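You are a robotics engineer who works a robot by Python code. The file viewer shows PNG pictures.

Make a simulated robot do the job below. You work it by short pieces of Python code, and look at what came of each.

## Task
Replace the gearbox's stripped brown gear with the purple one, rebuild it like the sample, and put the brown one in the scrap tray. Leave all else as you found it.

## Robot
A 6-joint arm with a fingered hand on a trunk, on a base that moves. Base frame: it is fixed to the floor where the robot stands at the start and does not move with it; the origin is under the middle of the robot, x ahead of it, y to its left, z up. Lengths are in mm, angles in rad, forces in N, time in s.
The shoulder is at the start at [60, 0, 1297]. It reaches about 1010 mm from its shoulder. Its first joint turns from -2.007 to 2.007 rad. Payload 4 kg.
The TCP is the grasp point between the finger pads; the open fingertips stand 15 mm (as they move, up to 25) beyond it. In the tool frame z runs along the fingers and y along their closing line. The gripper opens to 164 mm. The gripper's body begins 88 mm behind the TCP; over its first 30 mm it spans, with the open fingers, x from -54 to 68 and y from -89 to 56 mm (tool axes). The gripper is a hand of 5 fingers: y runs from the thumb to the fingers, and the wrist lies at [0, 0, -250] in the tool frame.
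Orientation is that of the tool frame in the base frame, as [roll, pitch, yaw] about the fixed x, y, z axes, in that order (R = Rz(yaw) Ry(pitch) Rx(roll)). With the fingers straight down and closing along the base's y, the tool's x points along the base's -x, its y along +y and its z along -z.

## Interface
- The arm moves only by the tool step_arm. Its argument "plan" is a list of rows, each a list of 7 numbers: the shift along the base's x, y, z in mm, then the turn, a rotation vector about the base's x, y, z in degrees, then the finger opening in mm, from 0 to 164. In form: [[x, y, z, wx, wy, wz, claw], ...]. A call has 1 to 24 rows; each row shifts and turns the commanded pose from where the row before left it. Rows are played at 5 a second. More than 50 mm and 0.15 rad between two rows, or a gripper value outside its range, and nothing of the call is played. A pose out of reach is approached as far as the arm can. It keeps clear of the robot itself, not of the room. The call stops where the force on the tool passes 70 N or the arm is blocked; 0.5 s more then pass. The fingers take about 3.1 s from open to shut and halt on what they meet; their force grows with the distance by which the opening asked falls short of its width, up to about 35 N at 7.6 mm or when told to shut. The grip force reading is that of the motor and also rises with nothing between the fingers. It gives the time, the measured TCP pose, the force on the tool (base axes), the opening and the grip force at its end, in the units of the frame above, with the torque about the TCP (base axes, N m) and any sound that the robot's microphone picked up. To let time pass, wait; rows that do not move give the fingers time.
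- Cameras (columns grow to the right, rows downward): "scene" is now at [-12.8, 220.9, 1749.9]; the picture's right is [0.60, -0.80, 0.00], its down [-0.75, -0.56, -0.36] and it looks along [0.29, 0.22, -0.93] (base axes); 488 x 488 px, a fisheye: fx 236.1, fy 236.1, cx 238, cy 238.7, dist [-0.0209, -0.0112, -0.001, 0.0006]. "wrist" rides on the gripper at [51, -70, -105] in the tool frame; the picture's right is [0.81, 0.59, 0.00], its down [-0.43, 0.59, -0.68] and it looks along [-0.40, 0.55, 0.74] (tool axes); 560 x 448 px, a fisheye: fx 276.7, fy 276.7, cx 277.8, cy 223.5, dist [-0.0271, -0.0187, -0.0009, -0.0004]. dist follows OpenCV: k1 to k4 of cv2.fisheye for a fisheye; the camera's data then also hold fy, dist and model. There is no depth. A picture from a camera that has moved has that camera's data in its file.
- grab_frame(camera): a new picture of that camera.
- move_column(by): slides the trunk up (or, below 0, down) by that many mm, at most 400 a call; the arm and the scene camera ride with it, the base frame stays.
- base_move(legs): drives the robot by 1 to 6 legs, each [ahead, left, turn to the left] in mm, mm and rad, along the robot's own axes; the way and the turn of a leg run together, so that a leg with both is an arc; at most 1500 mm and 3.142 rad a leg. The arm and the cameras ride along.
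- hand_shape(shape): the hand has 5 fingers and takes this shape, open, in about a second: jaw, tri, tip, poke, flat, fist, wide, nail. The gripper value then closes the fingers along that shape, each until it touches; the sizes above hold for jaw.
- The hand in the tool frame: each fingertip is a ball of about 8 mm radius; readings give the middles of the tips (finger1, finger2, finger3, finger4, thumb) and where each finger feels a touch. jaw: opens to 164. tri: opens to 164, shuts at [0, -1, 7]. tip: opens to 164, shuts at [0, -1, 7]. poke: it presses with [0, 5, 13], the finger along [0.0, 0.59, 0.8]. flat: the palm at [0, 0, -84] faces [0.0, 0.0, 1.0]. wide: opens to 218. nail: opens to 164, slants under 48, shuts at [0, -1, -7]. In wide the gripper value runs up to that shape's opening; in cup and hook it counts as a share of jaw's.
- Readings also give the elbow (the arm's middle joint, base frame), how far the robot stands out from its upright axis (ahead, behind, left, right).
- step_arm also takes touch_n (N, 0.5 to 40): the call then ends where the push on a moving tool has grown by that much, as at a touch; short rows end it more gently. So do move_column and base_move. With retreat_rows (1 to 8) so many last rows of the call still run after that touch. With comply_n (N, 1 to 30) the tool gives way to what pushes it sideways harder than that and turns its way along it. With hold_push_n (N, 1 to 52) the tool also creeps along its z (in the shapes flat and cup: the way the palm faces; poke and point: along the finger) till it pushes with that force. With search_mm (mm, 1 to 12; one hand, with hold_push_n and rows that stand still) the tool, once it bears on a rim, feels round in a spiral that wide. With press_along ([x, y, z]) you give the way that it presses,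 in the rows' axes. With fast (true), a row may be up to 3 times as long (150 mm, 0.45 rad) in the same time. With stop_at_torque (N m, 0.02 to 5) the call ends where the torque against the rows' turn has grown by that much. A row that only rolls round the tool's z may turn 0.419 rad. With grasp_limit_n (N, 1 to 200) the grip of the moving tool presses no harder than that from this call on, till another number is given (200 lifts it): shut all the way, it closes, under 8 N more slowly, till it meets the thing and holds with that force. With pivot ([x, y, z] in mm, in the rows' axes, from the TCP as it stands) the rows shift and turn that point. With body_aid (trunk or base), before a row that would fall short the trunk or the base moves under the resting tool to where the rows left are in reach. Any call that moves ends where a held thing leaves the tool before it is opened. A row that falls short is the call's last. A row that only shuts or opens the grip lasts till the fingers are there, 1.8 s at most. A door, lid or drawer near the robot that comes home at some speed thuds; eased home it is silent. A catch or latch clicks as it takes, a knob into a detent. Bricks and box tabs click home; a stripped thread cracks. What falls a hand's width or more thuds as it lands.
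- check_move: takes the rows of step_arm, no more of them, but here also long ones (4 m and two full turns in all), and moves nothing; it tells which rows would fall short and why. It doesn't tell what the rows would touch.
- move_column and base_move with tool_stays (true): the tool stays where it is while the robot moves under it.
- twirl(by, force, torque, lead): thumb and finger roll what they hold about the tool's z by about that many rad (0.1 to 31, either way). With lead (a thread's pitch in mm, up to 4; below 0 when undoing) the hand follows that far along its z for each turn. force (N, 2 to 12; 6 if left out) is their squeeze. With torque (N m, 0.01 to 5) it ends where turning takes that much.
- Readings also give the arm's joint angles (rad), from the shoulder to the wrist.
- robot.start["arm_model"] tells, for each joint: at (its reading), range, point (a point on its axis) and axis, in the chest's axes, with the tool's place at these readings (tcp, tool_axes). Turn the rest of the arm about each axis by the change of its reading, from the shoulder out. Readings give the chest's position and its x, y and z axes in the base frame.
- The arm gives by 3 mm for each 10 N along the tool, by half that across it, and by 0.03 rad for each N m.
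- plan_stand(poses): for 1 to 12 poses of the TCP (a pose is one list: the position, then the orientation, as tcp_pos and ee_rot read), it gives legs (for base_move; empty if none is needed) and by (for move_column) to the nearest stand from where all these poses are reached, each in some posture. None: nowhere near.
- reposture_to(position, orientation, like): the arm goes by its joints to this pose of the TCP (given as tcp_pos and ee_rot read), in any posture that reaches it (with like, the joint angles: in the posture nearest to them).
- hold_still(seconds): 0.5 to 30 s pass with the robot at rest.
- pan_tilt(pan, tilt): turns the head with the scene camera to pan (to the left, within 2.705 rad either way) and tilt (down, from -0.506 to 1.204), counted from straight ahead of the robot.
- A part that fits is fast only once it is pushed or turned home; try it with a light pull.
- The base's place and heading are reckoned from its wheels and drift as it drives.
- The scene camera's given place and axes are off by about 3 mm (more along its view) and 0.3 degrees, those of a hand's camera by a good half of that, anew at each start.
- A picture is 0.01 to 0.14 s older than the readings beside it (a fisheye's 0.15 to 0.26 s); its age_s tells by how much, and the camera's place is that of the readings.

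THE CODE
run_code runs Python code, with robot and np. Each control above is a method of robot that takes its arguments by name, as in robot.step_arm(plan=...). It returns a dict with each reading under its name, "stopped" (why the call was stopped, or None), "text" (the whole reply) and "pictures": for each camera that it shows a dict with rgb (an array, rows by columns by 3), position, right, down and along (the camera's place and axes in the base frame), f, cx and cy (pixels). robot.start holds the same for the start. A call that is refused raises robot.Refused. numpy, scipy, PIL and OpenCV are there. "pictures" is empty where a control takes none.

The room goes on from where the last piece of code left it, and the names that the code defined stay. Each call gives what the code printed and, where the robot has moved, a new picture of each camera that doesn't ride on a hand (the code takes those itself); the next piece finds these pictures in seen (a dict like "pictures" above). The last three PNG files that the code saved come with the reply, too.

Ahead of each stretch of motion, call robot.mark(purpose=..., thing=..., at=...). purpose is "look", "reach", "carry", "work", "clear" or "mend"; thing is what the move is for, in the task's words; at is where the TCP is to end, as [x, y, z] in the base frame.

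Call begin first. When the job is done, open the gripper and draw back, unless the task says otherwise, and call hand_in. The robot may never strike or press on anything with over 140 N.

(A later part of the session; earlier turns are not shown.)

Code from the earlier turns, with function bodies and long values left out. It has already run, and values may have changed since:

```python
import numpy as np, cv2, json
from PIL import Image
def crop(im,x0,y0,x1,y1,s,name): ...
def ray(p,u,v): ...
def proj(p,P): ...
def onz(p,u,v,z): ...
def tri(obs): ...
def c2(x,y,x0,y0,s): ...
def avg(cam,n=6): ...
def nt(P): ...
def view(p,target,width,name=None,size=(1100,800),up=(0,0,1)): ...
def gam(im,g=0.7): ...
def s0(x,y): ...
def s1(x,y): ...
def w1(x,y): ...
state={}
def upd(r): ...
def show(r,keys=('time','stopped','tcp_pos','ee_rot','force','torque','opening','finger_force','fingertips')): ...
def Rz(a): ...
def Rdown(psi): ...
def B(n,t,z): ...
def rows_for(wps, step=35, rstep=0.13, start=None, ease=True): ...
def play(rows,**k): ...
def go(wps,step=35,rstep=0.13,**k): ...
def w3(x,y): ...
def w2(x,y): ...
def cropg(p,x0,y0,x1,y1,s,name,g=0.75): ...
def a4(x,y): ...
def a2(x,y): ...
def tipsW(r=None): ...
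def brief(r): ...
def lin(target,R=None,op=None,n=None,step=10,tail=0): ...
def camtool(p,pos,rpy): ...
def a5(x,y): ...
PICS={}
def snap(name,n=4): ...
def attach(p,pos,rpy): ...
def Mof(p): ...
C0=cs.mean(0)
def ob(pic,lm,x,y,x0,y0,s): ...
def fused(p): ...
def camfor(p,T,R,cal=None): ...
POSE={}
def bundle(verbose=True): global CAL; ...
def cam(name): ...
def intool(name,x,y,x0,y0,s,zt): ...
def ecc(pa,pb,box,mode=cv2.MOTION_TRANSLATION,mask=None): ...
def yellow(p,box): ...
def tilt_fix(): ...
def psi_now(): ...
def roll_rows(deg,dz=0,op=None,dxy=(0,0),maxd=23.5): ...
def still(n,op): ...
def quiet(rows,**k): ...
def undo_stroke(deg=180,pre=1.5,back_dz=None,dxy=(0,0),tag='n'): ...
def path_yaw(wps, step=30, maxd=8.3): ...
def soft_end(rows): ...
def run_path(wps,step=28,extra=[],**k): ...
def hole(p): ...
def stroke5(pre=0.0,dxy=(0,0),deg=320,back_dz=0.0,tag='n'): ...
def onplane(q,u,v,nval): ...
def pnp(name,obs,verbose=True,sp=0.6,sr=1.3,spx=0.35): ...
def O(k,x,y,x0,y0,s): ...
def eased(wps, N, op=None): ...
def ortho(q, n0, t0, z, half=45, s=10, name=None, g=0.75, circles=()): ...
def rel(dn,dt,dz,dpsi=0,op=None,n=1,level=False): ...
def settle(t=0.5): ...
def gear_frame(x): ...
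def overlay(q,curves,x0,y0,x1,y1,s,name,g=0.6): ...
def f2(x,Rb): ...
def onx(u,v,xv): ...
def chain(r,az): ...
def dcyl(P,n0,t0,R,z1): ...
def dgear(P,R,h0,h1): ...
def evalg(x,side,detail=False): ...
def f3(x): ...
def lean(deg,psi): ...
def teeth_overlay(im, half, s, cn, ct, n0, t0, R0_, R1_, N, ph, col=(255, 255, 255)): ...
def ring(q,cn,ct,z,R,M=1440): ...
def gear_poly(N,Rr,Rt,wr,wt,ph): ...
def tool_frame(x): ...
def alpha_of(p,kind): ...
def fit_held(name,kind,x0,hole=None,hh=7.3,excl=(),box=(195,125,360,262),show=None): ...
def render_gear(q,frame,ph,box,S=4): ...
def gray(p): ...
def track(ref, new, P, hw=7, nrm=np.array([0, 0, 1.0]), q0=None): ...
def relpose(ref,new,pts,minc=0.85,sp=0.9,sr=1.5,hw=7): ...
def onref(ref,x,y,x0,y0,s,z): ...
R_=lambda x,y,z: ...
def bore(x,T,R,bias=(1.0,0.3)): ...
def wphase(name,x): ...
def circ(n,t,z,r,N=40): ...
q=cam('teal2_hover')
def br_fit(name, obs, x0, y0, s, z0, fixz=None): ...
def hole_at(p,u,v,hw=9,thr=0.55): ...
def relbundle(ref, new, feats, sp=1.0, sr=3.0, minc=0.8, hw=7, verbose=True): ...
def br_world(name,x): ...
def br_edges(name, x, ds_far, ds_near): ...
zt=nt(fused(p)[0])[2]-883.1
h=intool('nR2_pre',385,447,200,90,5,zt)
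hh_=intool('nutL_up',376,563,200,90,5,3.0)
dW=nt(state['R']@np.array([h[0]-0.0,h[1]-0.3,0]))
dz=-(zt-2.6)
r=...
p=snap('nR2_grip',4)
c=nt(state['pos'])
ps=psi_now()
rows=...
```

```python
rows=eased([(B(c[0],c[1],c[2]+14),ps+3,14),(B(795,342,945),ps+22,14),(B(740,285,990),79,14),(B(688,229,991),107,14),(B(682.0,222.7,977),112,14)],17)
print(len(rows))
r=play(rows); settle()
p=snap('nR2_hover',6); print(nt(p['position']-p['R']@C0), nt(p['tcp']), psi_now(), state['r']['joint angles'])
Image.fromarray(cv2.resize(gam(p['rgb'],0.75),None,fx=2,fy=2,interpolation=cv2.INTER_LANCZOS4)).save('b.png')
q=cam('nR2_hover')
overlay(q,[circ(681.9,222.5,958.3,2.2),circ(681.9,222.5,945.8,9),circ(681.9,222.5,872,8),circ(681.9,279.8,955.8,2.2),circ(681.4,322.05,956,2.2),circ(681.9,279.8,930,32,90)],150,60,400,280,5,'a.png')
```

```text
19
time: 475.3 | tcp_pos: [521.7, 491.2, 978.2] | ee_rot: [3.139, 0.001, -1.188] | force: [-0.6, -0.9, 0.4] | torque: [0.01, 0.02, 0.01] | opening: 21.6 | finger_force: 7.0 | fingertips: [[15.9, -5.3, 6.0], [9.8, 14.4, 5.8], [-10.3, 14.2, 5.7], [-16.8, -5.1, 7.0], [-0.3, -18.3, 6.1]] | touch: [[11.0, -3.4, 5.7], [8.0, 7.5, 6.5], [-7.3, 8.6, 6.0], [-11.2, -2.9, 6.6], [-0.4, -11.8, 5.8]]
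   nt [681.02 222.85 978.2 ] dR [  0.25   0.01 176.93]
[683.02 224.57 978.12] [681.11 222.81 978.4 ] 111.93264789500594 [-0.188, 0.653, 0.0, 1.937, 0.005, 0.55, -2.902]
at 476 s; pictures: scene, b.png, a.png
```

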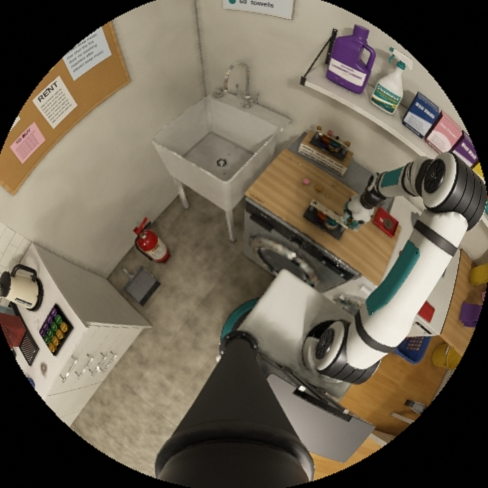

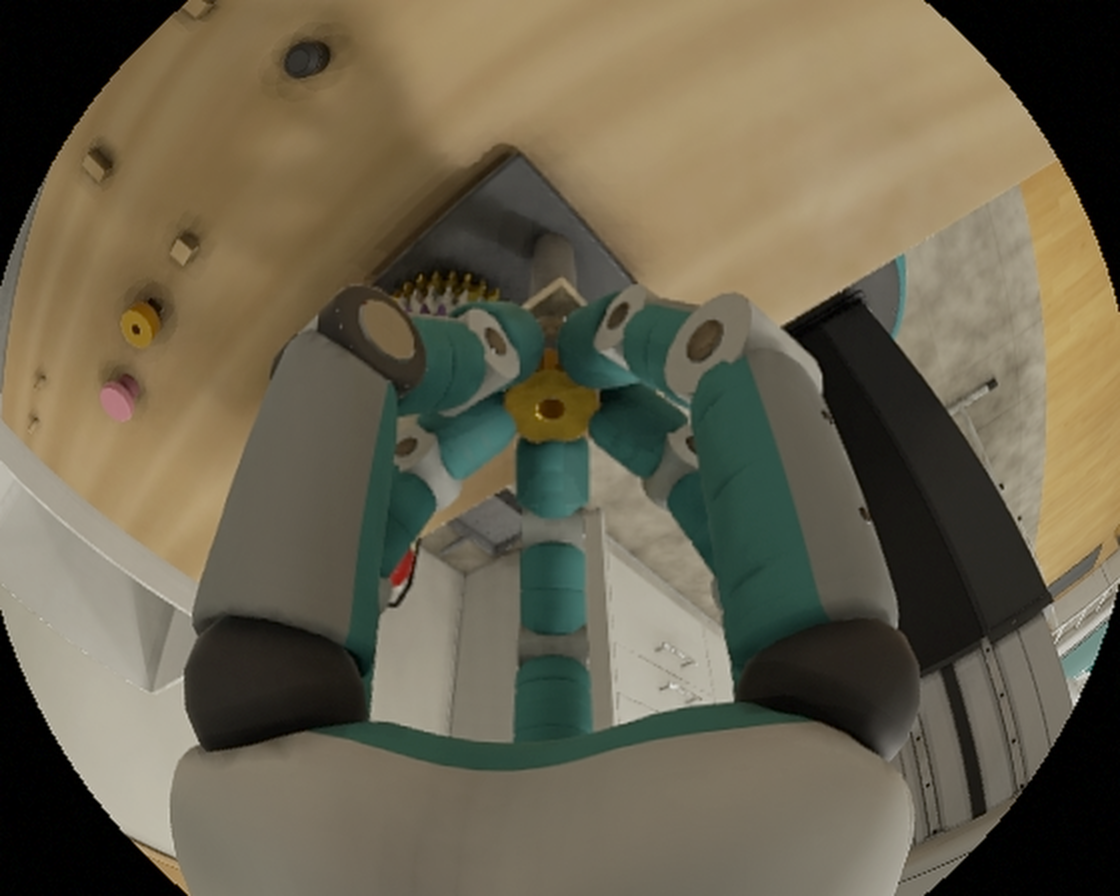

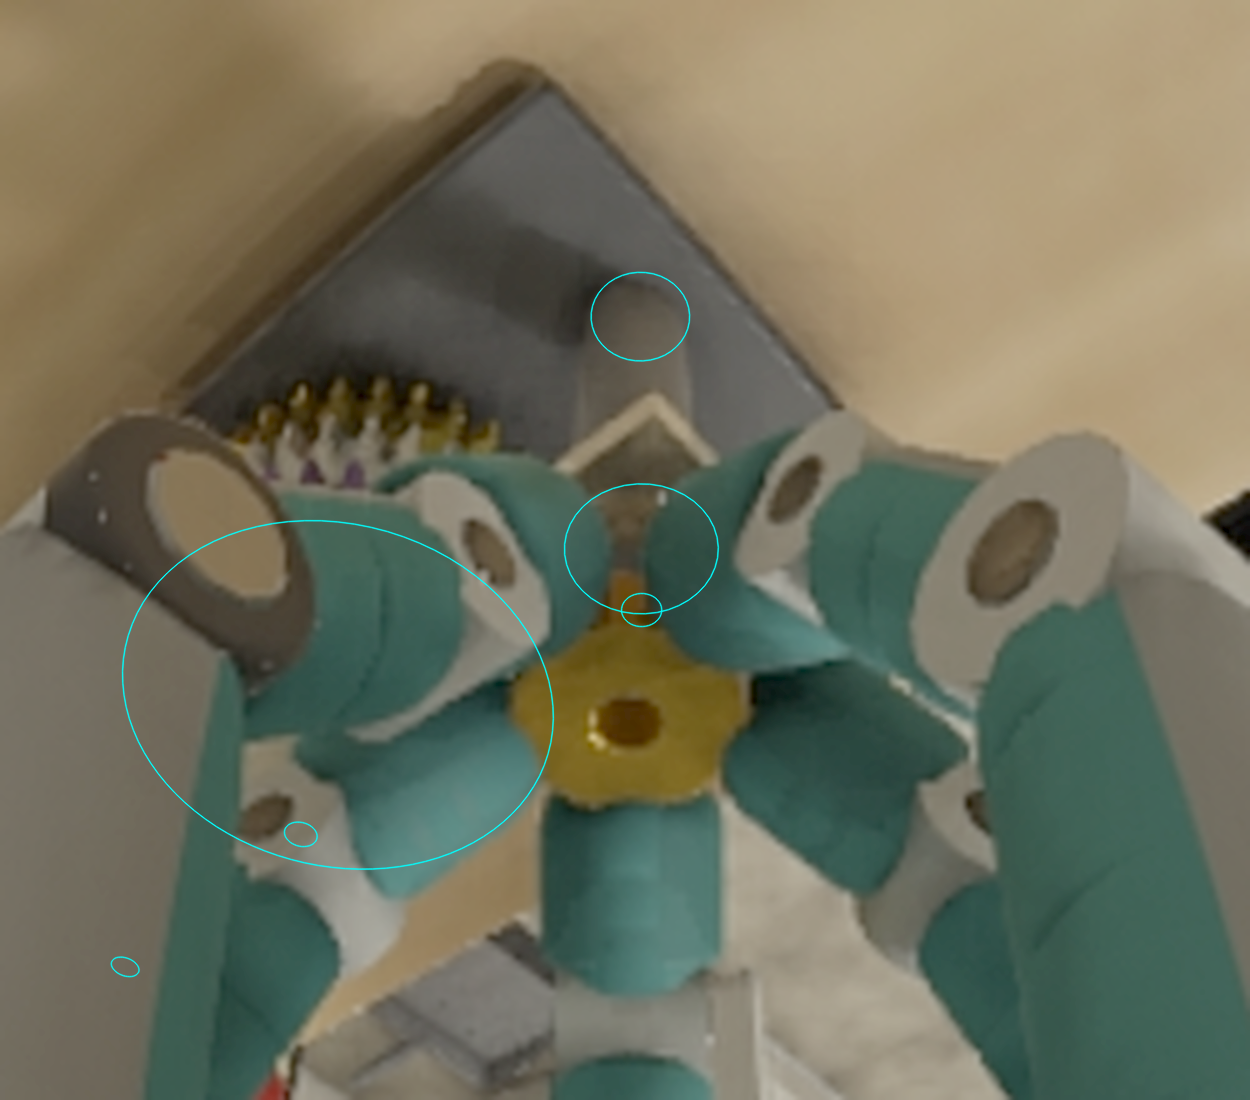

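```python
Image.fromarray(cv2.resize(gam(PICS['nutR_s1']['rgb'],0.75),None,fx=2,fy=2,interpolation=cv2.INTER_LANCZOS4)).save('b.png')
cropg(PICS['nutR_s1'],150,60,400,280,5,'a.png')
print('nutR_s1' in POSE)
```

```text
False
at 476 s; pictures: b.png, a.png
```

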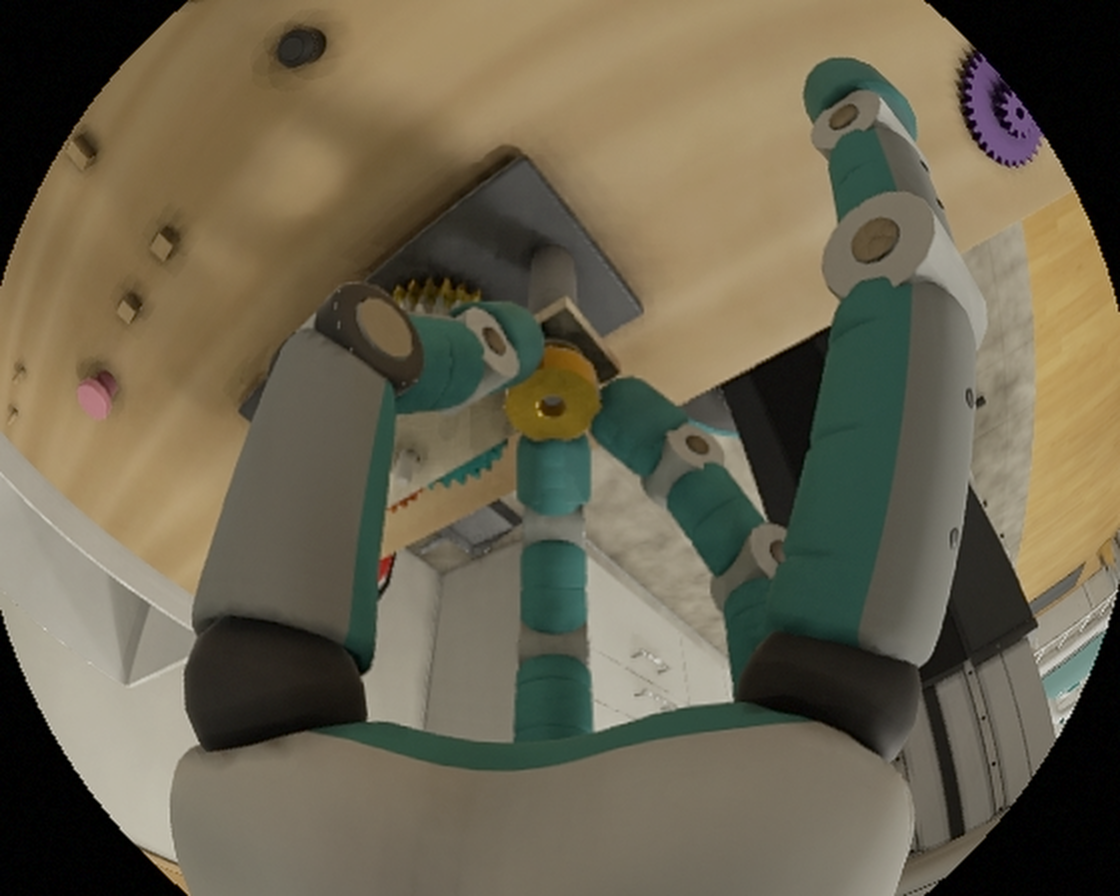

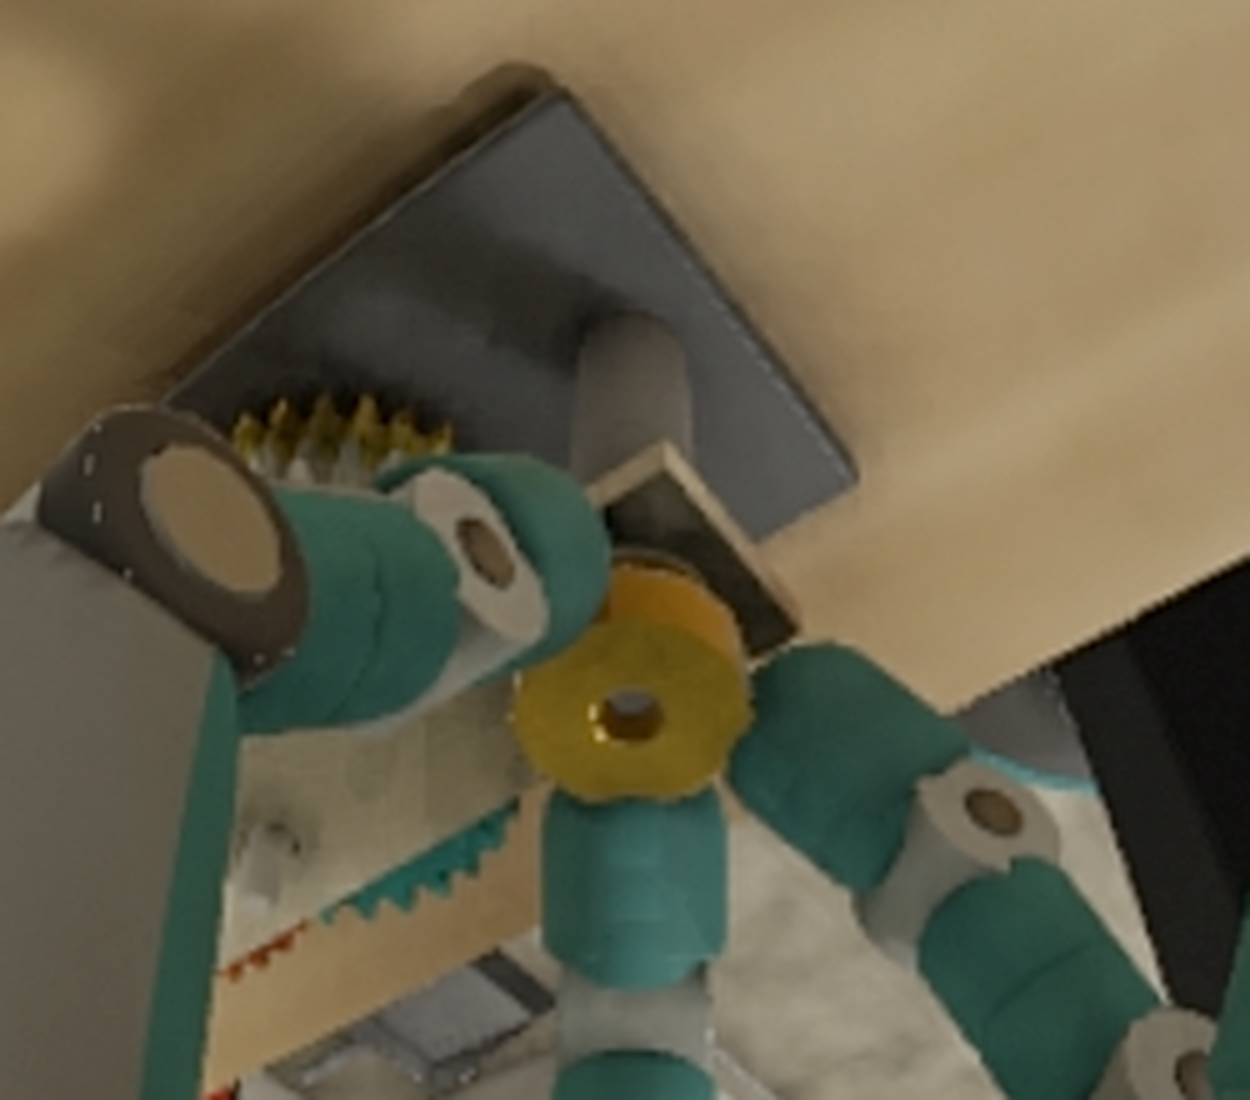

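```python
FR=[(u/2,v/2,z,sz) for u,v,z,sz in [(524,158,872,0.7),(553,248,872,1),(567,300,940,2),(298,47,873,1.5),(163,245,868,1.5),(82,152,868,1.5),(97,398,880,1.5),(440,292,888,2),(130,682,600,150),(650,660,500,200),(650,700,600,200),(441,575,20,30),(1032,622,700,100),(985,700,850,100),(1022,222,500,300),(450,222,872,1),(585,235,872,1)]]
T,R=relbundle('nutR_s1','nR2_hover',FR,minc=0.75)
Ta,Ra=fused(PICS['nutR_s1'])
for z1,z2 in ((2.0,1.4),(1.5,1.5)):
    a=intool('nutR_s1',631,716,150,60,5,z1); b=intool('nR2_hover',630,723,150,60,5,z2)
    print(a,b,'stud',nt(Ta+Ra@a),'nut',nt(T+R@b))
print(tilt_fix())
```

```text
nR2_hover tcp [682.63 223.22 979.05] corr [ 0.71 -0.21  0.78 -1.3   0.53  0.69] sd [0.15 0.13 0.33 0.91 0.77 0.35] res [ 0.2 -0.5  0.3  0.1 -0.2 -0.4 -0.1  0.2 -0.3 -0.1 -0.1  0.2  0.3 -0.1  0.1 -1.4 -0.1  0.   0.1 -0.1  0.1 -0.2 -0.1  0.1  0.1 -0.1 -0.1  0.1 -0.2  7.  -1.4
  0.3  3.4  3.9]
[-0.01  0.01  2.  ] [-0.33  0.29  1.4 ] stud [682.23 224.02 962.  ] nut [682.36 223.57 977.65]
[ 0.22 -0.31  1.5 ] [-0.38  0.35  1.5 ] stud [682.55 223.78 962.5 ] nut [682.29 223.62 977.55]
[-0.04 -0.05 -0.  ]
at 476 s; pictures: none, as the robot has not moved
```

```python
r=play(rel(0,0.25,-4,op=14)+rel(0,0,-15,op=14,n=12),touch_n=3); settle()
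p=snap('nR2_in',4); print(nt(state['pos']),nt(fused(p)[0]),nt(np.array(state['r']['mean force'])))
relbundle('nutR_s1','nR2_in',FR,minc=0.75,verbose=False); print(nt(POSE['nR2_in'][0]))
cropg(p,220,140,340,250,8,'a.png'); cropg(PICS['nutR_s1'],220,140,340,250,8,'b.png')
```

```text
time: 478.5 | tcp_pos: [521.9, 491.1, 964.1] | ee_rot: [3.141, 0.001, -1.188] | force: [-1.4, -1.2, -1.7] | torque: [0.02, -0.01, 0.01] | opening: 20.9 | finger_force: 8.4 | fingertips: [[15.9, -5.3, 6.0], [9.8, 14.4, 5.8], [-10.3, 14.2, 5.7], [-16.3, -5.8, 5.9], [-0.3, -18.3, 6.1]] | touch: [[11.5, -2.8, 6.0], [7.5, 8.6, 5.7], [-7.5, 8.7, 5.8], [-10.8, -3.7, 5.4], [-0.4, -11.9, 6.3]] | stopped in row 11: the force on the tool changed by as much as was asked; the commanded pose now lies on the row's line, as far along as the tool got
   nt [681.16 222.68 964.1 ] dR [  0.08  -0.06 176.93]
[681.16 222.68 963.9 ] [682.41 223.28 964.07] [-1.13 -1.11 -2.61]
[682.89 223.33 964.25]
at 479 s; pictures: scene, a.png, b.png
```

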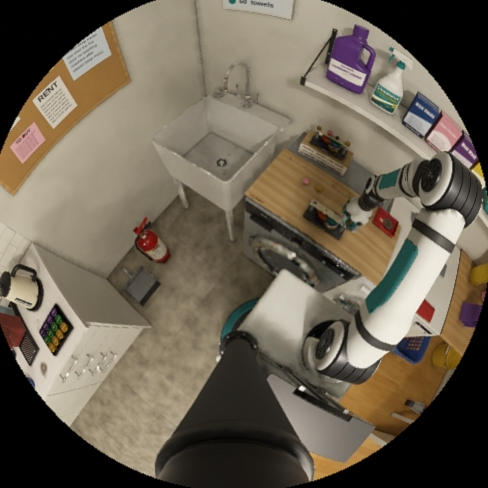

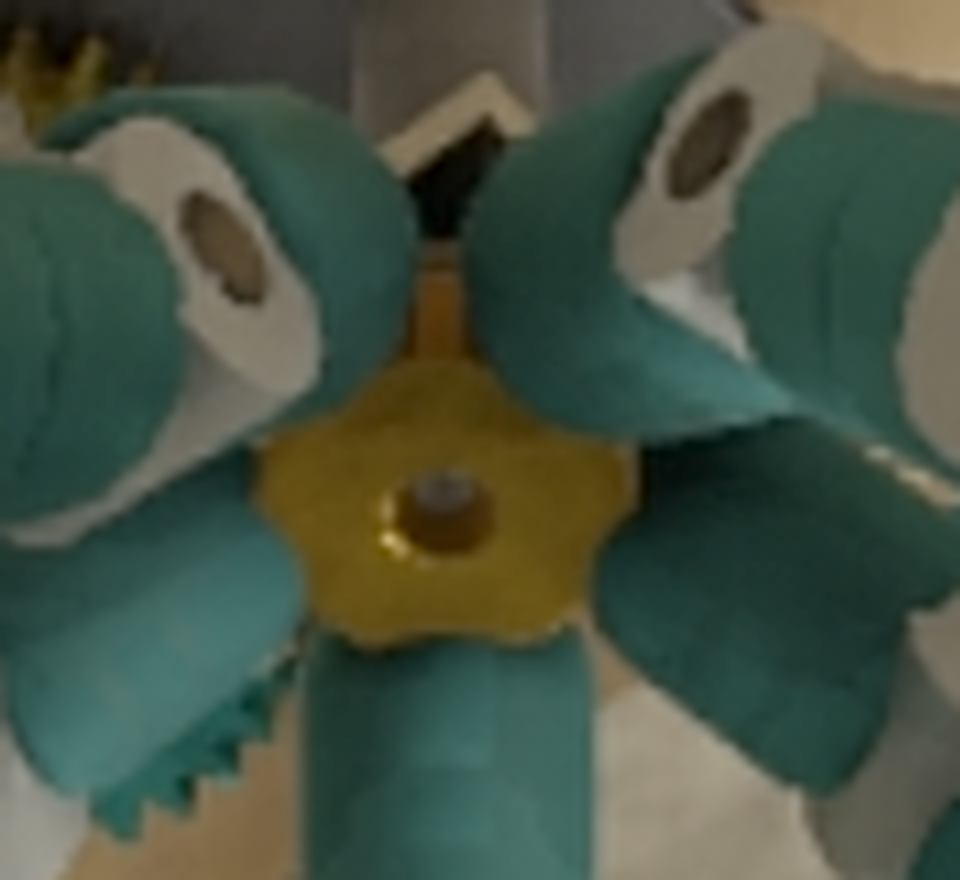

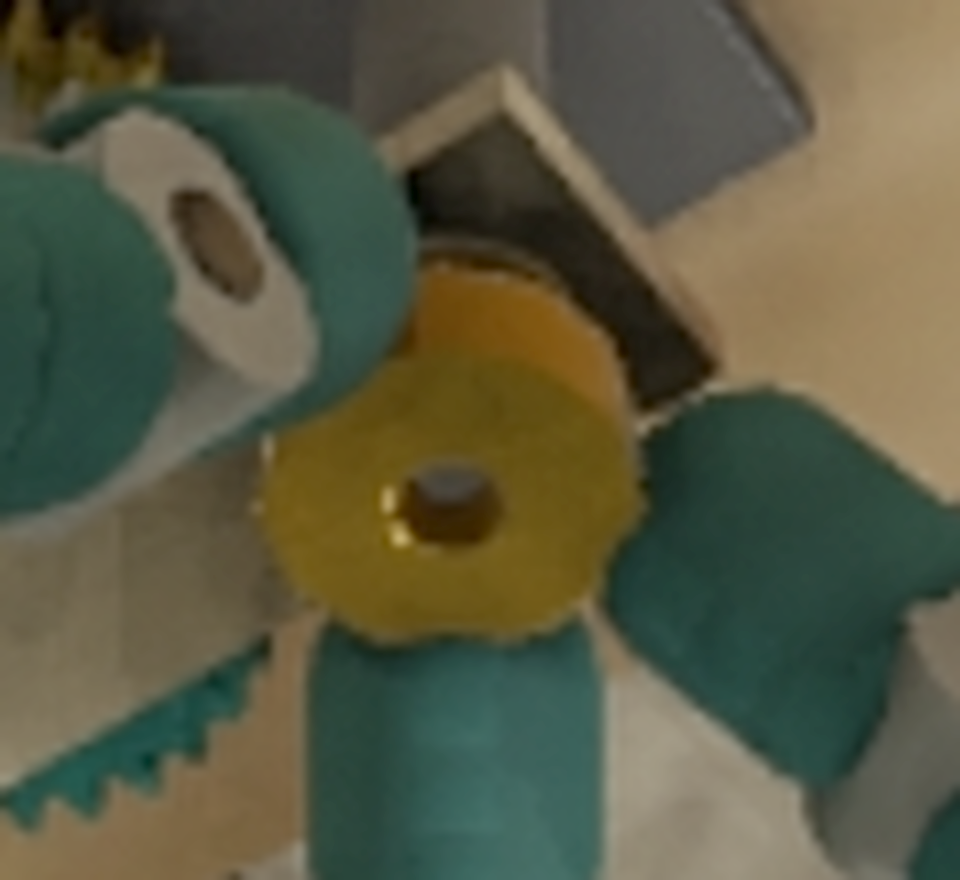

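```python
robot.mark(purpose="work",thing="gearbox's right nut",at=[round(float(x)) for x in B(681.9,222.5,960.5)])
r=play(roll_rows(-328,-1.8,14,(-0.3,-0.3))+still(3,14),stop_at_torque=0.25)
p=snap('nR2_s1',3); print(psi_now(),r['joint angles'],nt(np.array(r.get('mean force',r['force']))))
cropg(p,220,140,340,250,8,'a.png')
```

```text
time: 482.7 | tcp_pos: [522.5, 490.8, 962.8] | ee_rot: [3.137, 0.003, -0.63] | force: [-2.1, -1.1, -3.0] | mean force: [-2.3, -0.55, -1.92] | torque: [0.01, 0.03, 0.01] | opening: 22.7 | finger_force: 10.0 | fingertips: [[14.8, -5.5, 4.9], [10.5, 12.9, 4.6], [-10.2, 13.3, 5.4], [-16.3, -5.8, 5.9], [-0.3, -18.3, 6.1]] | touch: [[10.0, -2.9, 5.3], [7.5, 7.5, 4.3], [-7.9, 8.2, 5.1], [-11.3, -4.1, 5.5], [-0.1, -11.7, 5.9]]
   nt [681.57 222.15 962.8 ] dR [  -0.43   -0.05 -151.1 ]
143.90444833012666 [-0.187, 0.691, 0.0, 1.925, 0.007, 0.531, 2.824] [-2.32  0.48 -1.92]
at 483 s; pictures: scene, a.png
```

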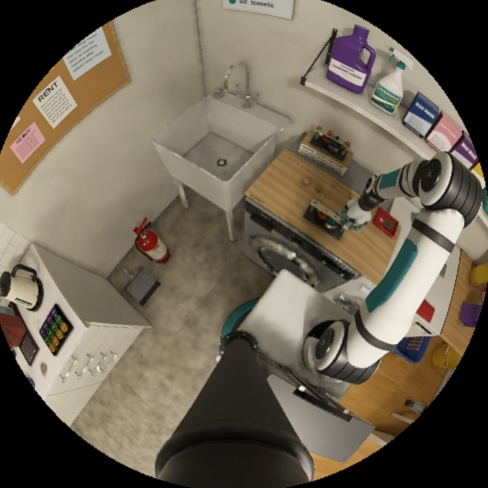

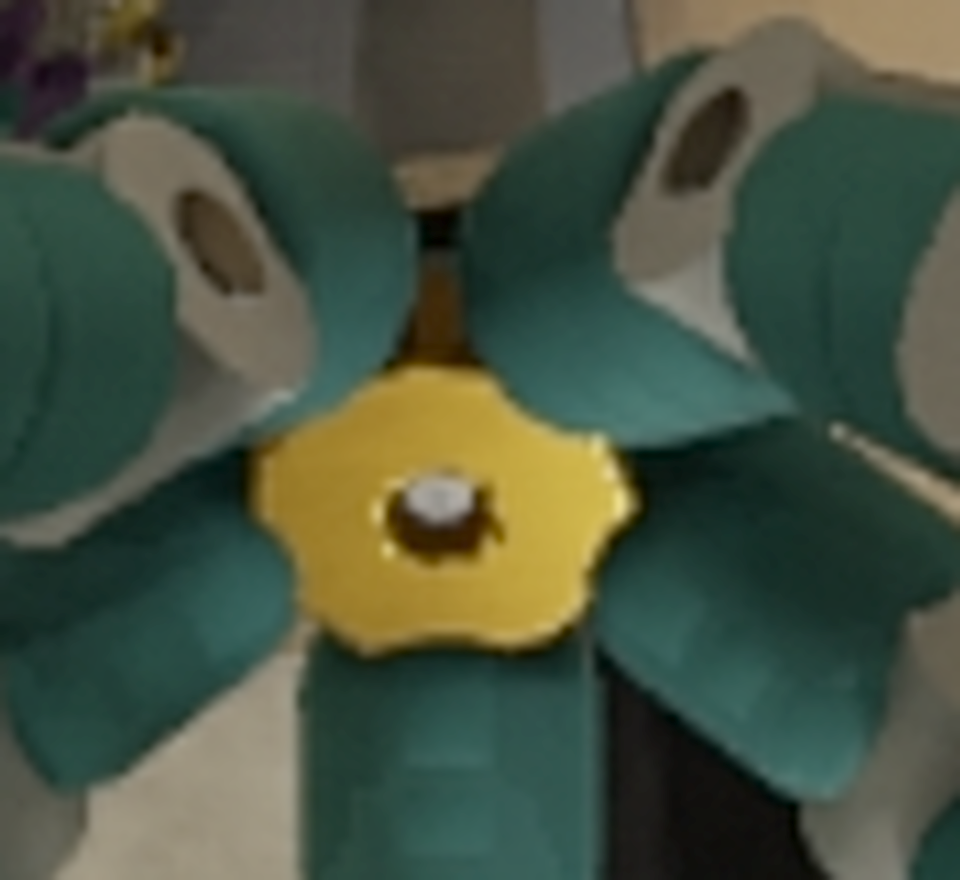

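```python
def tighten(deg=328,back_dz=0.35,dxy=(0,0),tq=0.2,lim=10,tag='t',back=None):
    back=deg if back is None else back
    r=quiet([[0,0,0,0,0,0,27],[0,0,0,0,0,0,32]]+roll_rows(back,back_dz,32,dxy))
    ps0=psi_now(); j0=r['joint angles'][6]
    r=quiet(still(2,14)+roll_rows(-deg,-deg/360.,14)+still(2,14),grasp_limit_n=lim,stop_at_torque=tq)
    p1=snap(tag,2); turned=np.degrees(r['joint angles'][6]-j0)
    print('t %.0f'%r['time'],nt(state['pos']),'turned %.0f'%turned,'j7',r['joint angles'][6],'F',nt(np.array(r.get('mean force',r['force']))),'M',r['torque'],'grip',r['finger_force'],r['stopped'],r.get('heard'))
    return r,turned
r,tn=tighten(dxy=(-0.3,0.1),back_dz=0.1,tag='nR2_s2')
if not r['stopped']: r,tn=tighten(tag='nR2_s3')
cropg(PICS['nR2_s2'],220,140,340,250,6,'a.png')
if 'nR2_s3' in PICS: cropg(PICS['nR2_s3'],220,140,340,250,6,'b.png')
cropg(PICS['nutL_grip'],220,140,340,250,6,'c.png')
```

```text
t 492 [681.7  222.42 961.1 ] turned 328 j7 2.817 F [0.   0.93 0.16] M [0.01, 0.03, 0.03] grip 6.6 None None
t 502 [682.55 222.58 959.1 ] turned 328 j7 2.819 F [-1.4   1.29  0.14] M [-0.02, 0.01, -0.01] grip 9.2 None None
at 502 s; pictures: scene, a.png, b.png, c.png
```

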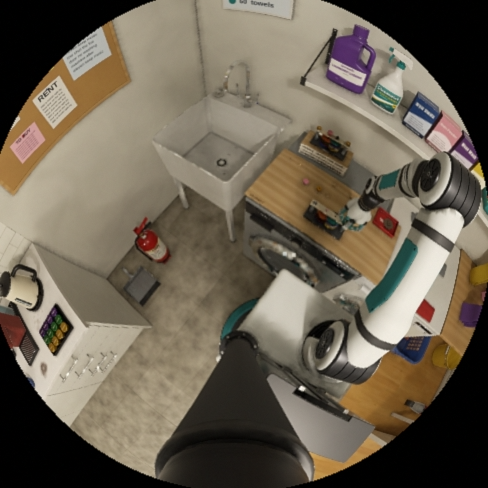

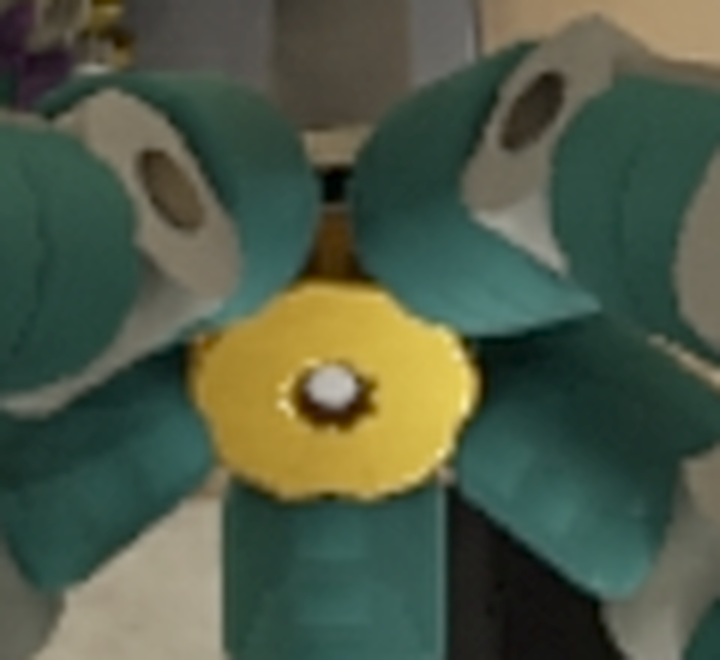

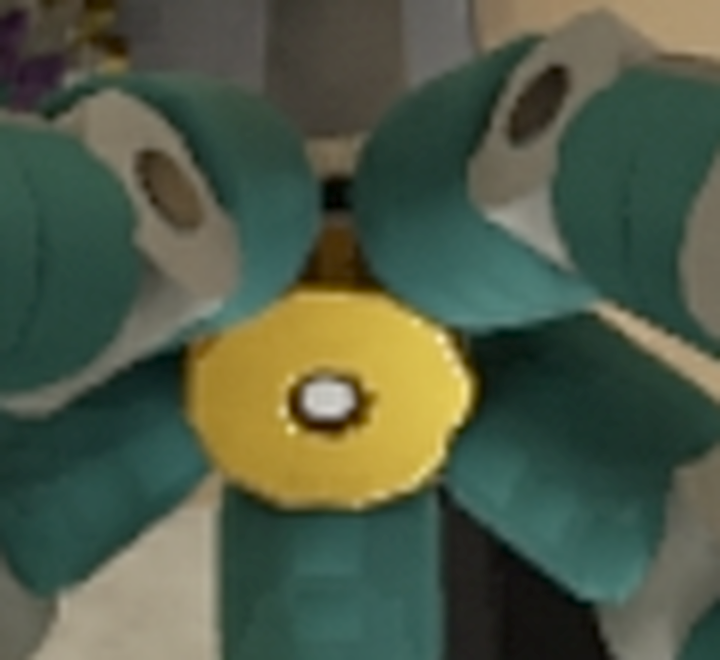

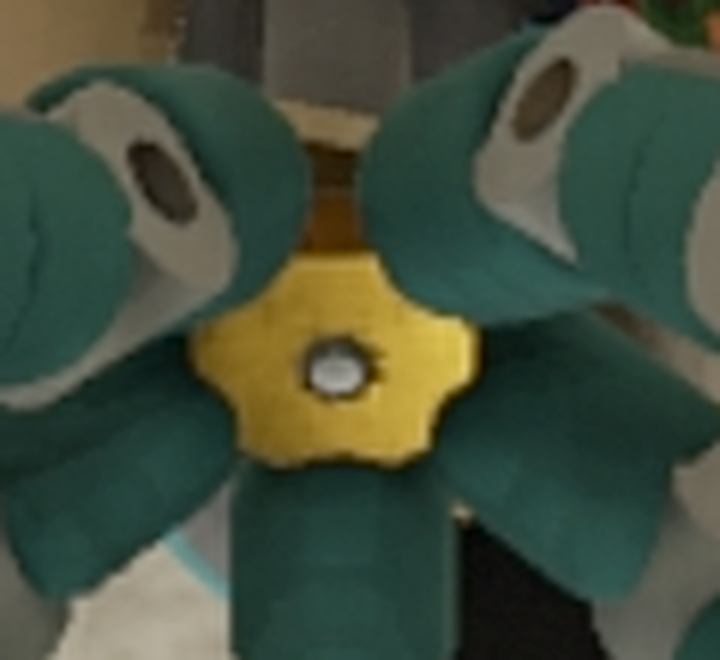

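```python
r,tn=tighten(dxy=(-0.2,0.3),back_dz=2.7,tag='nR2_s4')
cropg(PICS['nR2_s4'],220,140,340,250,6,'a.png')
```

```text
t 510 [681.74 222.51 960.5 ] turned 328 j7 2.833 F [ 1.58  0.55 -0.4 ] M [0.02, 0.01, 0.02] grip 9.9 None None
at 511 s; pictures: scene, a.png
```

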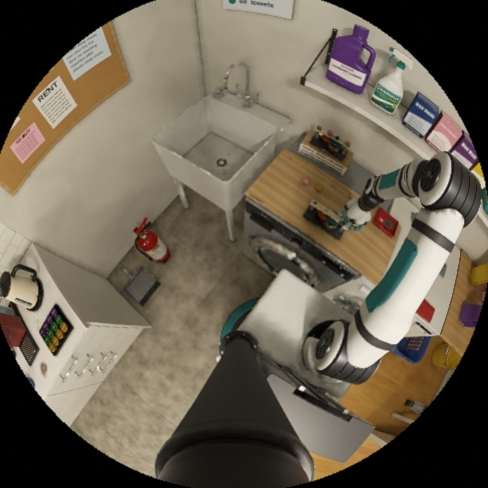

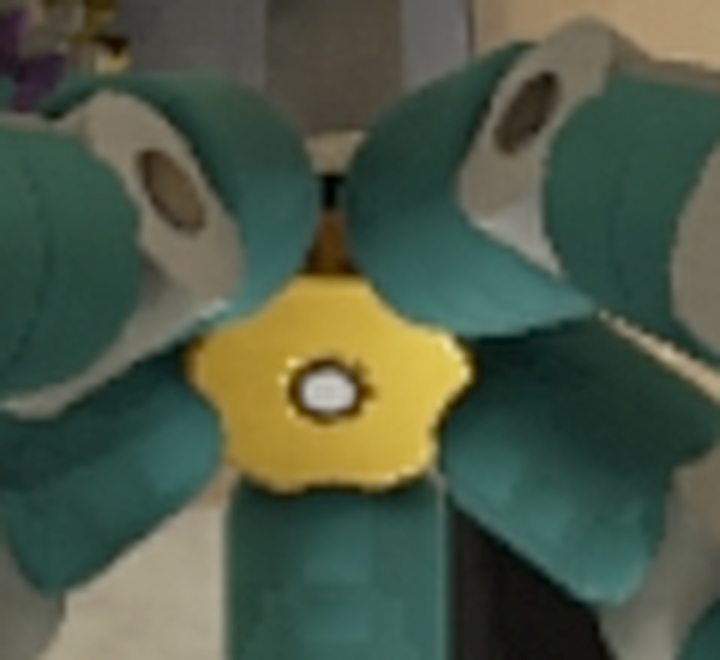

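```python
r=quiet([[0,0,0,0,0,0,27],[0,0,0,0,0,0,32]]+roll_rows(328,1.2,32,(0.2,0.1)))
j0=r['joint angles'][6]
r=play(still(2,14)+roll_rows(-328,-0.8,14,maxd=16.5)+still(2,14),grasp_limit_n=10,stop_at_torque=0.15)
print('turned',np.degrees(r['joint angles'][6]-j0)); r=settle(); print(r['torque'],r['mean force'],psi_now())
p=snap('nR2_s5',3); cropg(p,220,140,340,250,6,'a.png')
```

```text
time: 520.0 | tcp_pos: [524.8, 491.6, 961.7] | ee_rot: [3.141, 0.002, 0.246] | force: [1.6, 2.0, 1.4] | torque: [-0.04, -0.03, 0.26] | opening: 20.3 | finger_force: 9.8 | fingertips: [[14.7, -7.1, 6.3], [9.9, 11.9, 5.6], [-8.3, 14.5, 5.7], [-16.5, -4.8, 5.4], [-0.8, -16.9, 5.0]] | touch: [[9.5, -4.1, 6.0], [7.6, 6.7, 6.5], [-8.1, 9.6, 5.8], [-12.1, -2.9, 6.0], [-0.7, -12.6, 6.2]] | stopped in row 20: the torque grew by the amount asked; the commanded pose is now the measured one
   nt [683.99 221.9  961.7 ] dR [  -0.13    0.02 -100.91]
turned 277.5980517408838
[0.02, -0.01, 0.25] [2.1, 1.37, -0.02] -165.8478745472072
at 520 s; pictures: scene, a.png
```

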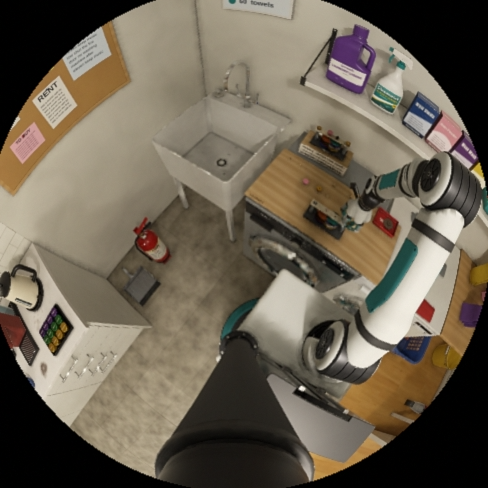

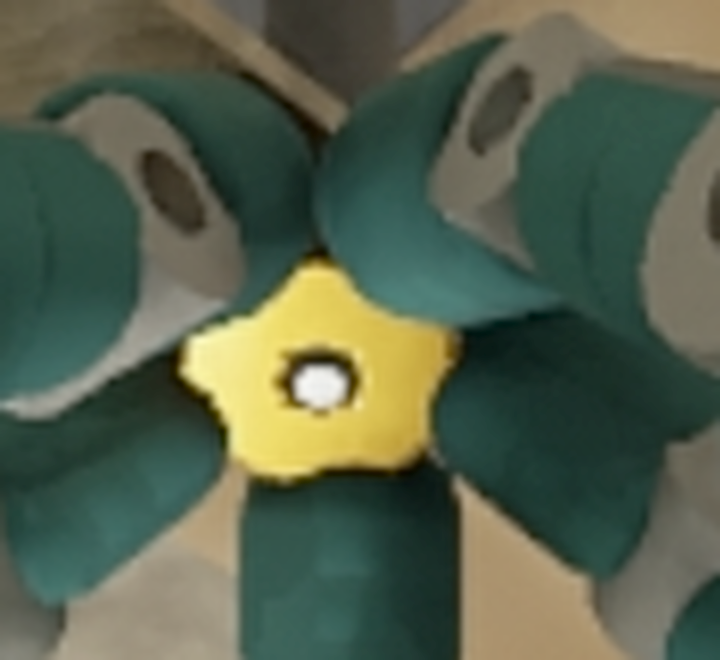

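```python
robot.mark(purpose="clear",thing="gearbox's right nut",at=[round(float(x)) for x in B(683,222.5,980)])
r=quiet([[0,0,0,0,0,0,22],[0,0,0,0,0,0,28],[0,0,1,0,0,0,33],[0,0,6,0,0,0,36],[0,0,11,0,0,4,38]])
p=snap('nR2_done',2); cropg(p,200,110,360,260,6,'b.png')
robot.mark(purpose="reach",thing="gearbox's left nut",at=[round(float(x)) for x in B(807,401,886)])
r=run_path([(B(715,265,990),-125,38),(B(790,380,960),-55,38),(B(807,401,905),-20,38)],step=22,extra=still(1,38)); settle()
p=snap('nL2_pre',4); print(nt(p['position']-p['R']@C0), nt(p['tcp']), psi_now(), state['r']['opening'])
cropg(p,200,90,400,280,5,'a.png')
```

```text
time: 526.8 | tcp_pos: [560.8, 706.8, 906.4] | ee_rot: [-3.138, 0.005, 2.797] | force: [-0.8, 0.1, 0.3] | torque: [-0.04, 0.0, 0.04] | opening: 39.7 | finger_force: 0.0 | fingertips: [[25.3, -8.3, 6.4], [16.4, 22.1, 6.1], [-15.8, 22.4, 6.5], [-24.8, -7.9, 6.0], [0.2, -26.6, 6.2]]
   nt [808.06 401.38 906.4 ] dR [-0.35 -0.07 45.26]
[807.75 401.08 905.14] [808.01 401.29 906.3 ] -19.74473392148806 39.7
at 527 s; pictures: scene, b.png, a.png
```

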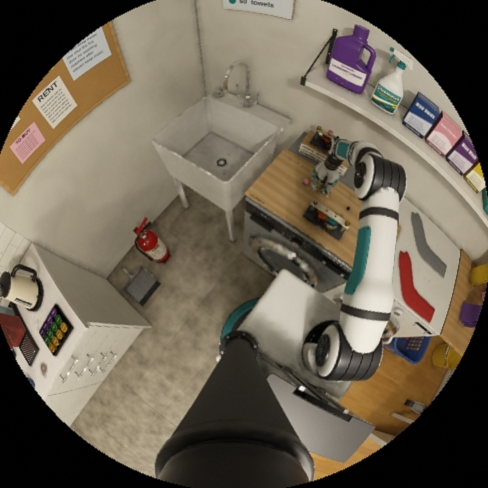

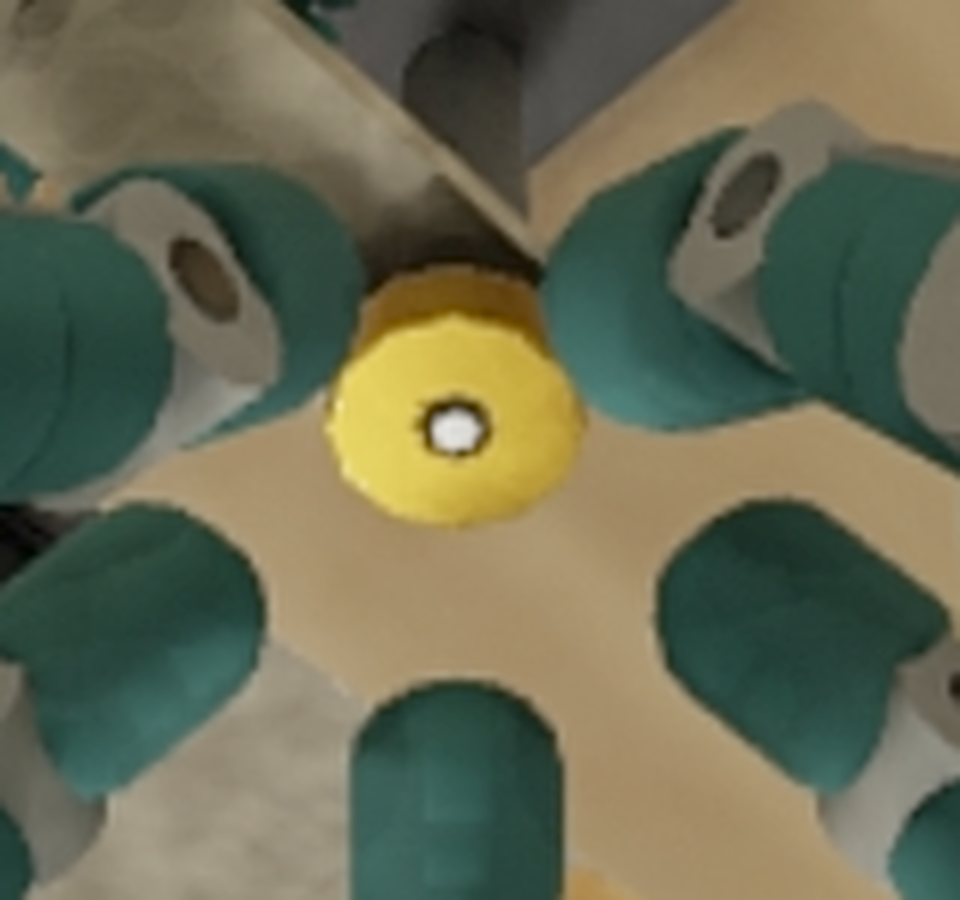

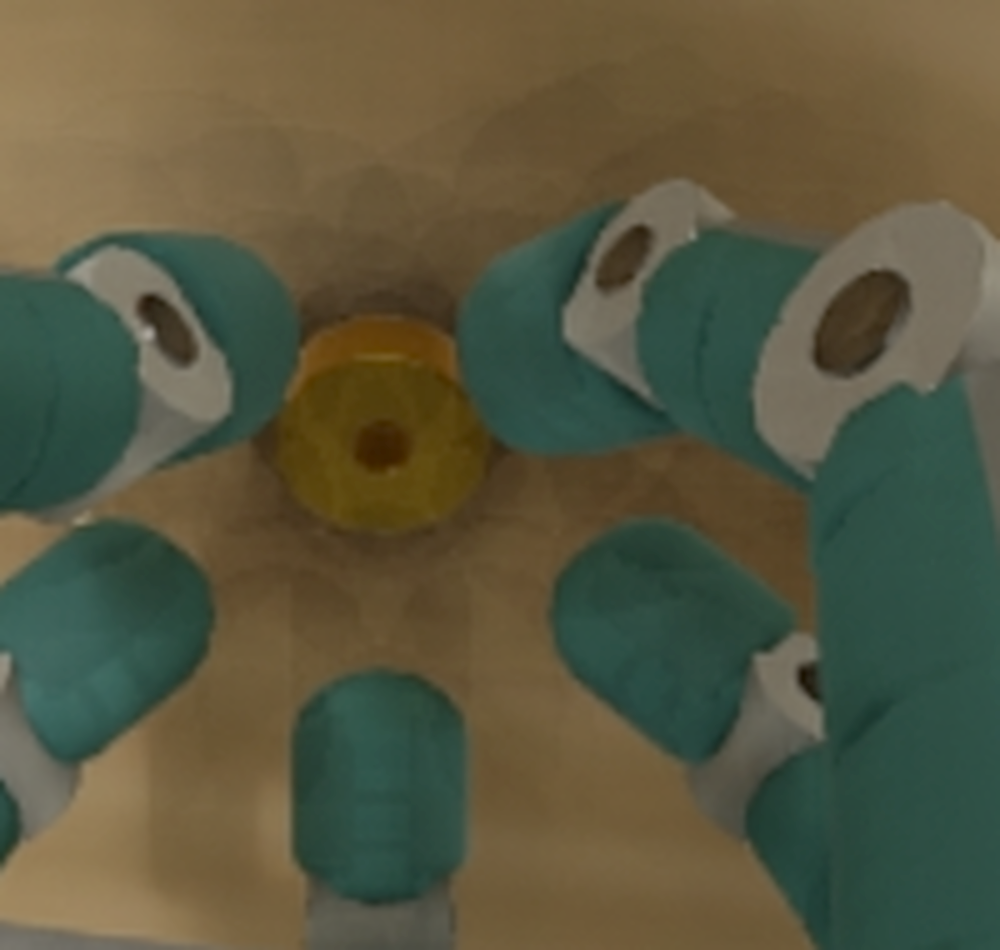

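```python
zt=22.2
h=intool('nL2_pre',382,446,200,90,5,zt); dW=nt(state['R']@np.array([h[0]-0.0,h[1]-0.3,0])); print(h,dW)
dz=-(zt-3.0)
r=quiet(rel(dW[0]*0.7,dW[1]*0.7,dz*0.6,0,37,level=True)+rel(0,0,dz*0.28,0,36)+rel(0,0,dz*0.12,0,34),touch_n=3); print(r['stopped'],nt(state['pos']))
if not r['stopped']:
    r=play([[0,0,0,0,0,0,29]]+still(4,14),grasp_limit_n=10)
    p=snap('nL2_grip',3); cropg(p,200,90,400,280,4,'c.png')
    if 19<r['opening']<25 and all(t is not None for t in PICS['nL2_grip']['r'].get('touch',[1])):
        robot.mark(purpose="carry",thing="gearbox's left nut",at=[round(float(x)) for x in B(681.4,379.4,964)])
        c=nt(state['pos']); ps=psi_now()
        r=run_path([(B(c[0],c[1],c[2]+12),ps+6,14),(B(797,399,945),ps+40,14),(B(745,390,988),75,14),(B(688,380.5,990),116,14),(B(681.6,379.6,977),125,14)],step=20); settle()
        p=snap('nL2_hover',6); print(nt(p['position']-p['R']@C0), nt(p['tcp']), psi_now(), state['r']['joint angles'])
        Image.fromarray(cv2.resize(gam(p['rgb'],0.75),None,fx=2,fy=2,interpolation=cv2.INTER_LANCZOS4)).save('a.png')
        Image.fromarray(cv2.resize(gam(PICS['n_1']['rgb'],0.75),None,fx=2,fy=2,interpolation=cv2.INTER_LANCZOS4)).save('b.png')
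```

```text
[ 0.62 -0.76 22.2 ] [-1.18 -0.31  0.  ]
None [808.01 401.29 884.2 ]
time: 530.4 | tcp_pos: [560.5, 706.5, 884.0] | ee_rot: [-3.138, -0.007, 2.795] | force: [0.5, -0.2, -0.2] | mean force: [0.0, 0.05, 0.0] | torque: [-0.03, 0.0, 0.0] | opening: 22.6 | finger_force: 7.6 | fingertips: [[17.2, -5.6, 5.0], [9.6, 14.0, 5.9], [-9.8, 13.8, 5.1], [-16.0, -6.1, 5.6], [-0.2, -16.9, 6.0]] | touch: [[10.2, -4.5, 5.8], [7.4, 10.5, 5.7], [-6.2, 8.0, 5.7], [-10.8, -2.5, 5.6], [1.3, -12.5, 6.0]]
   nt [807.66 401.24 884.  ] dR [ 0.12  0.45 45.14]
time: 534.7 | tcp_pos: [454.9, 633.9, 979.4] | ee_rot: [3.139, -0.003, -0.962] | force: [-0.2, 0.1, -0.5] | torque: [-0.01, -0.03, 0.01] | opening: 21.9 | finger_force: 9.8 | fingertips: [[16.3, -6.3, 4.8], [9.6, 14.0, 5.9], [-9.8, 13.8, 5.1], [-15.8, -5.8, 5.4], [-0.6, -17.4, 6.8]] | touch: [[11.0, -4.7, 5.3], [6.2, 8.6, 5.7], [-7.8, 7.7, 6.1], [-12.2, -3.3, 5.5], [1.3, -11.6, 6.5]]
   nt [681.21 380.41 979.4 ] dR [  -0.06   -0.33 -170.12]
[682.81 383.37 978.25] [681.3  380.37 979.5 ] 124.88101446375946 [-0.478, 0.744, 0.0, 1.752, -0.002, 0.648, -2.827]
at 535 s; pictures: scene, c.png, a.png, b.png
```

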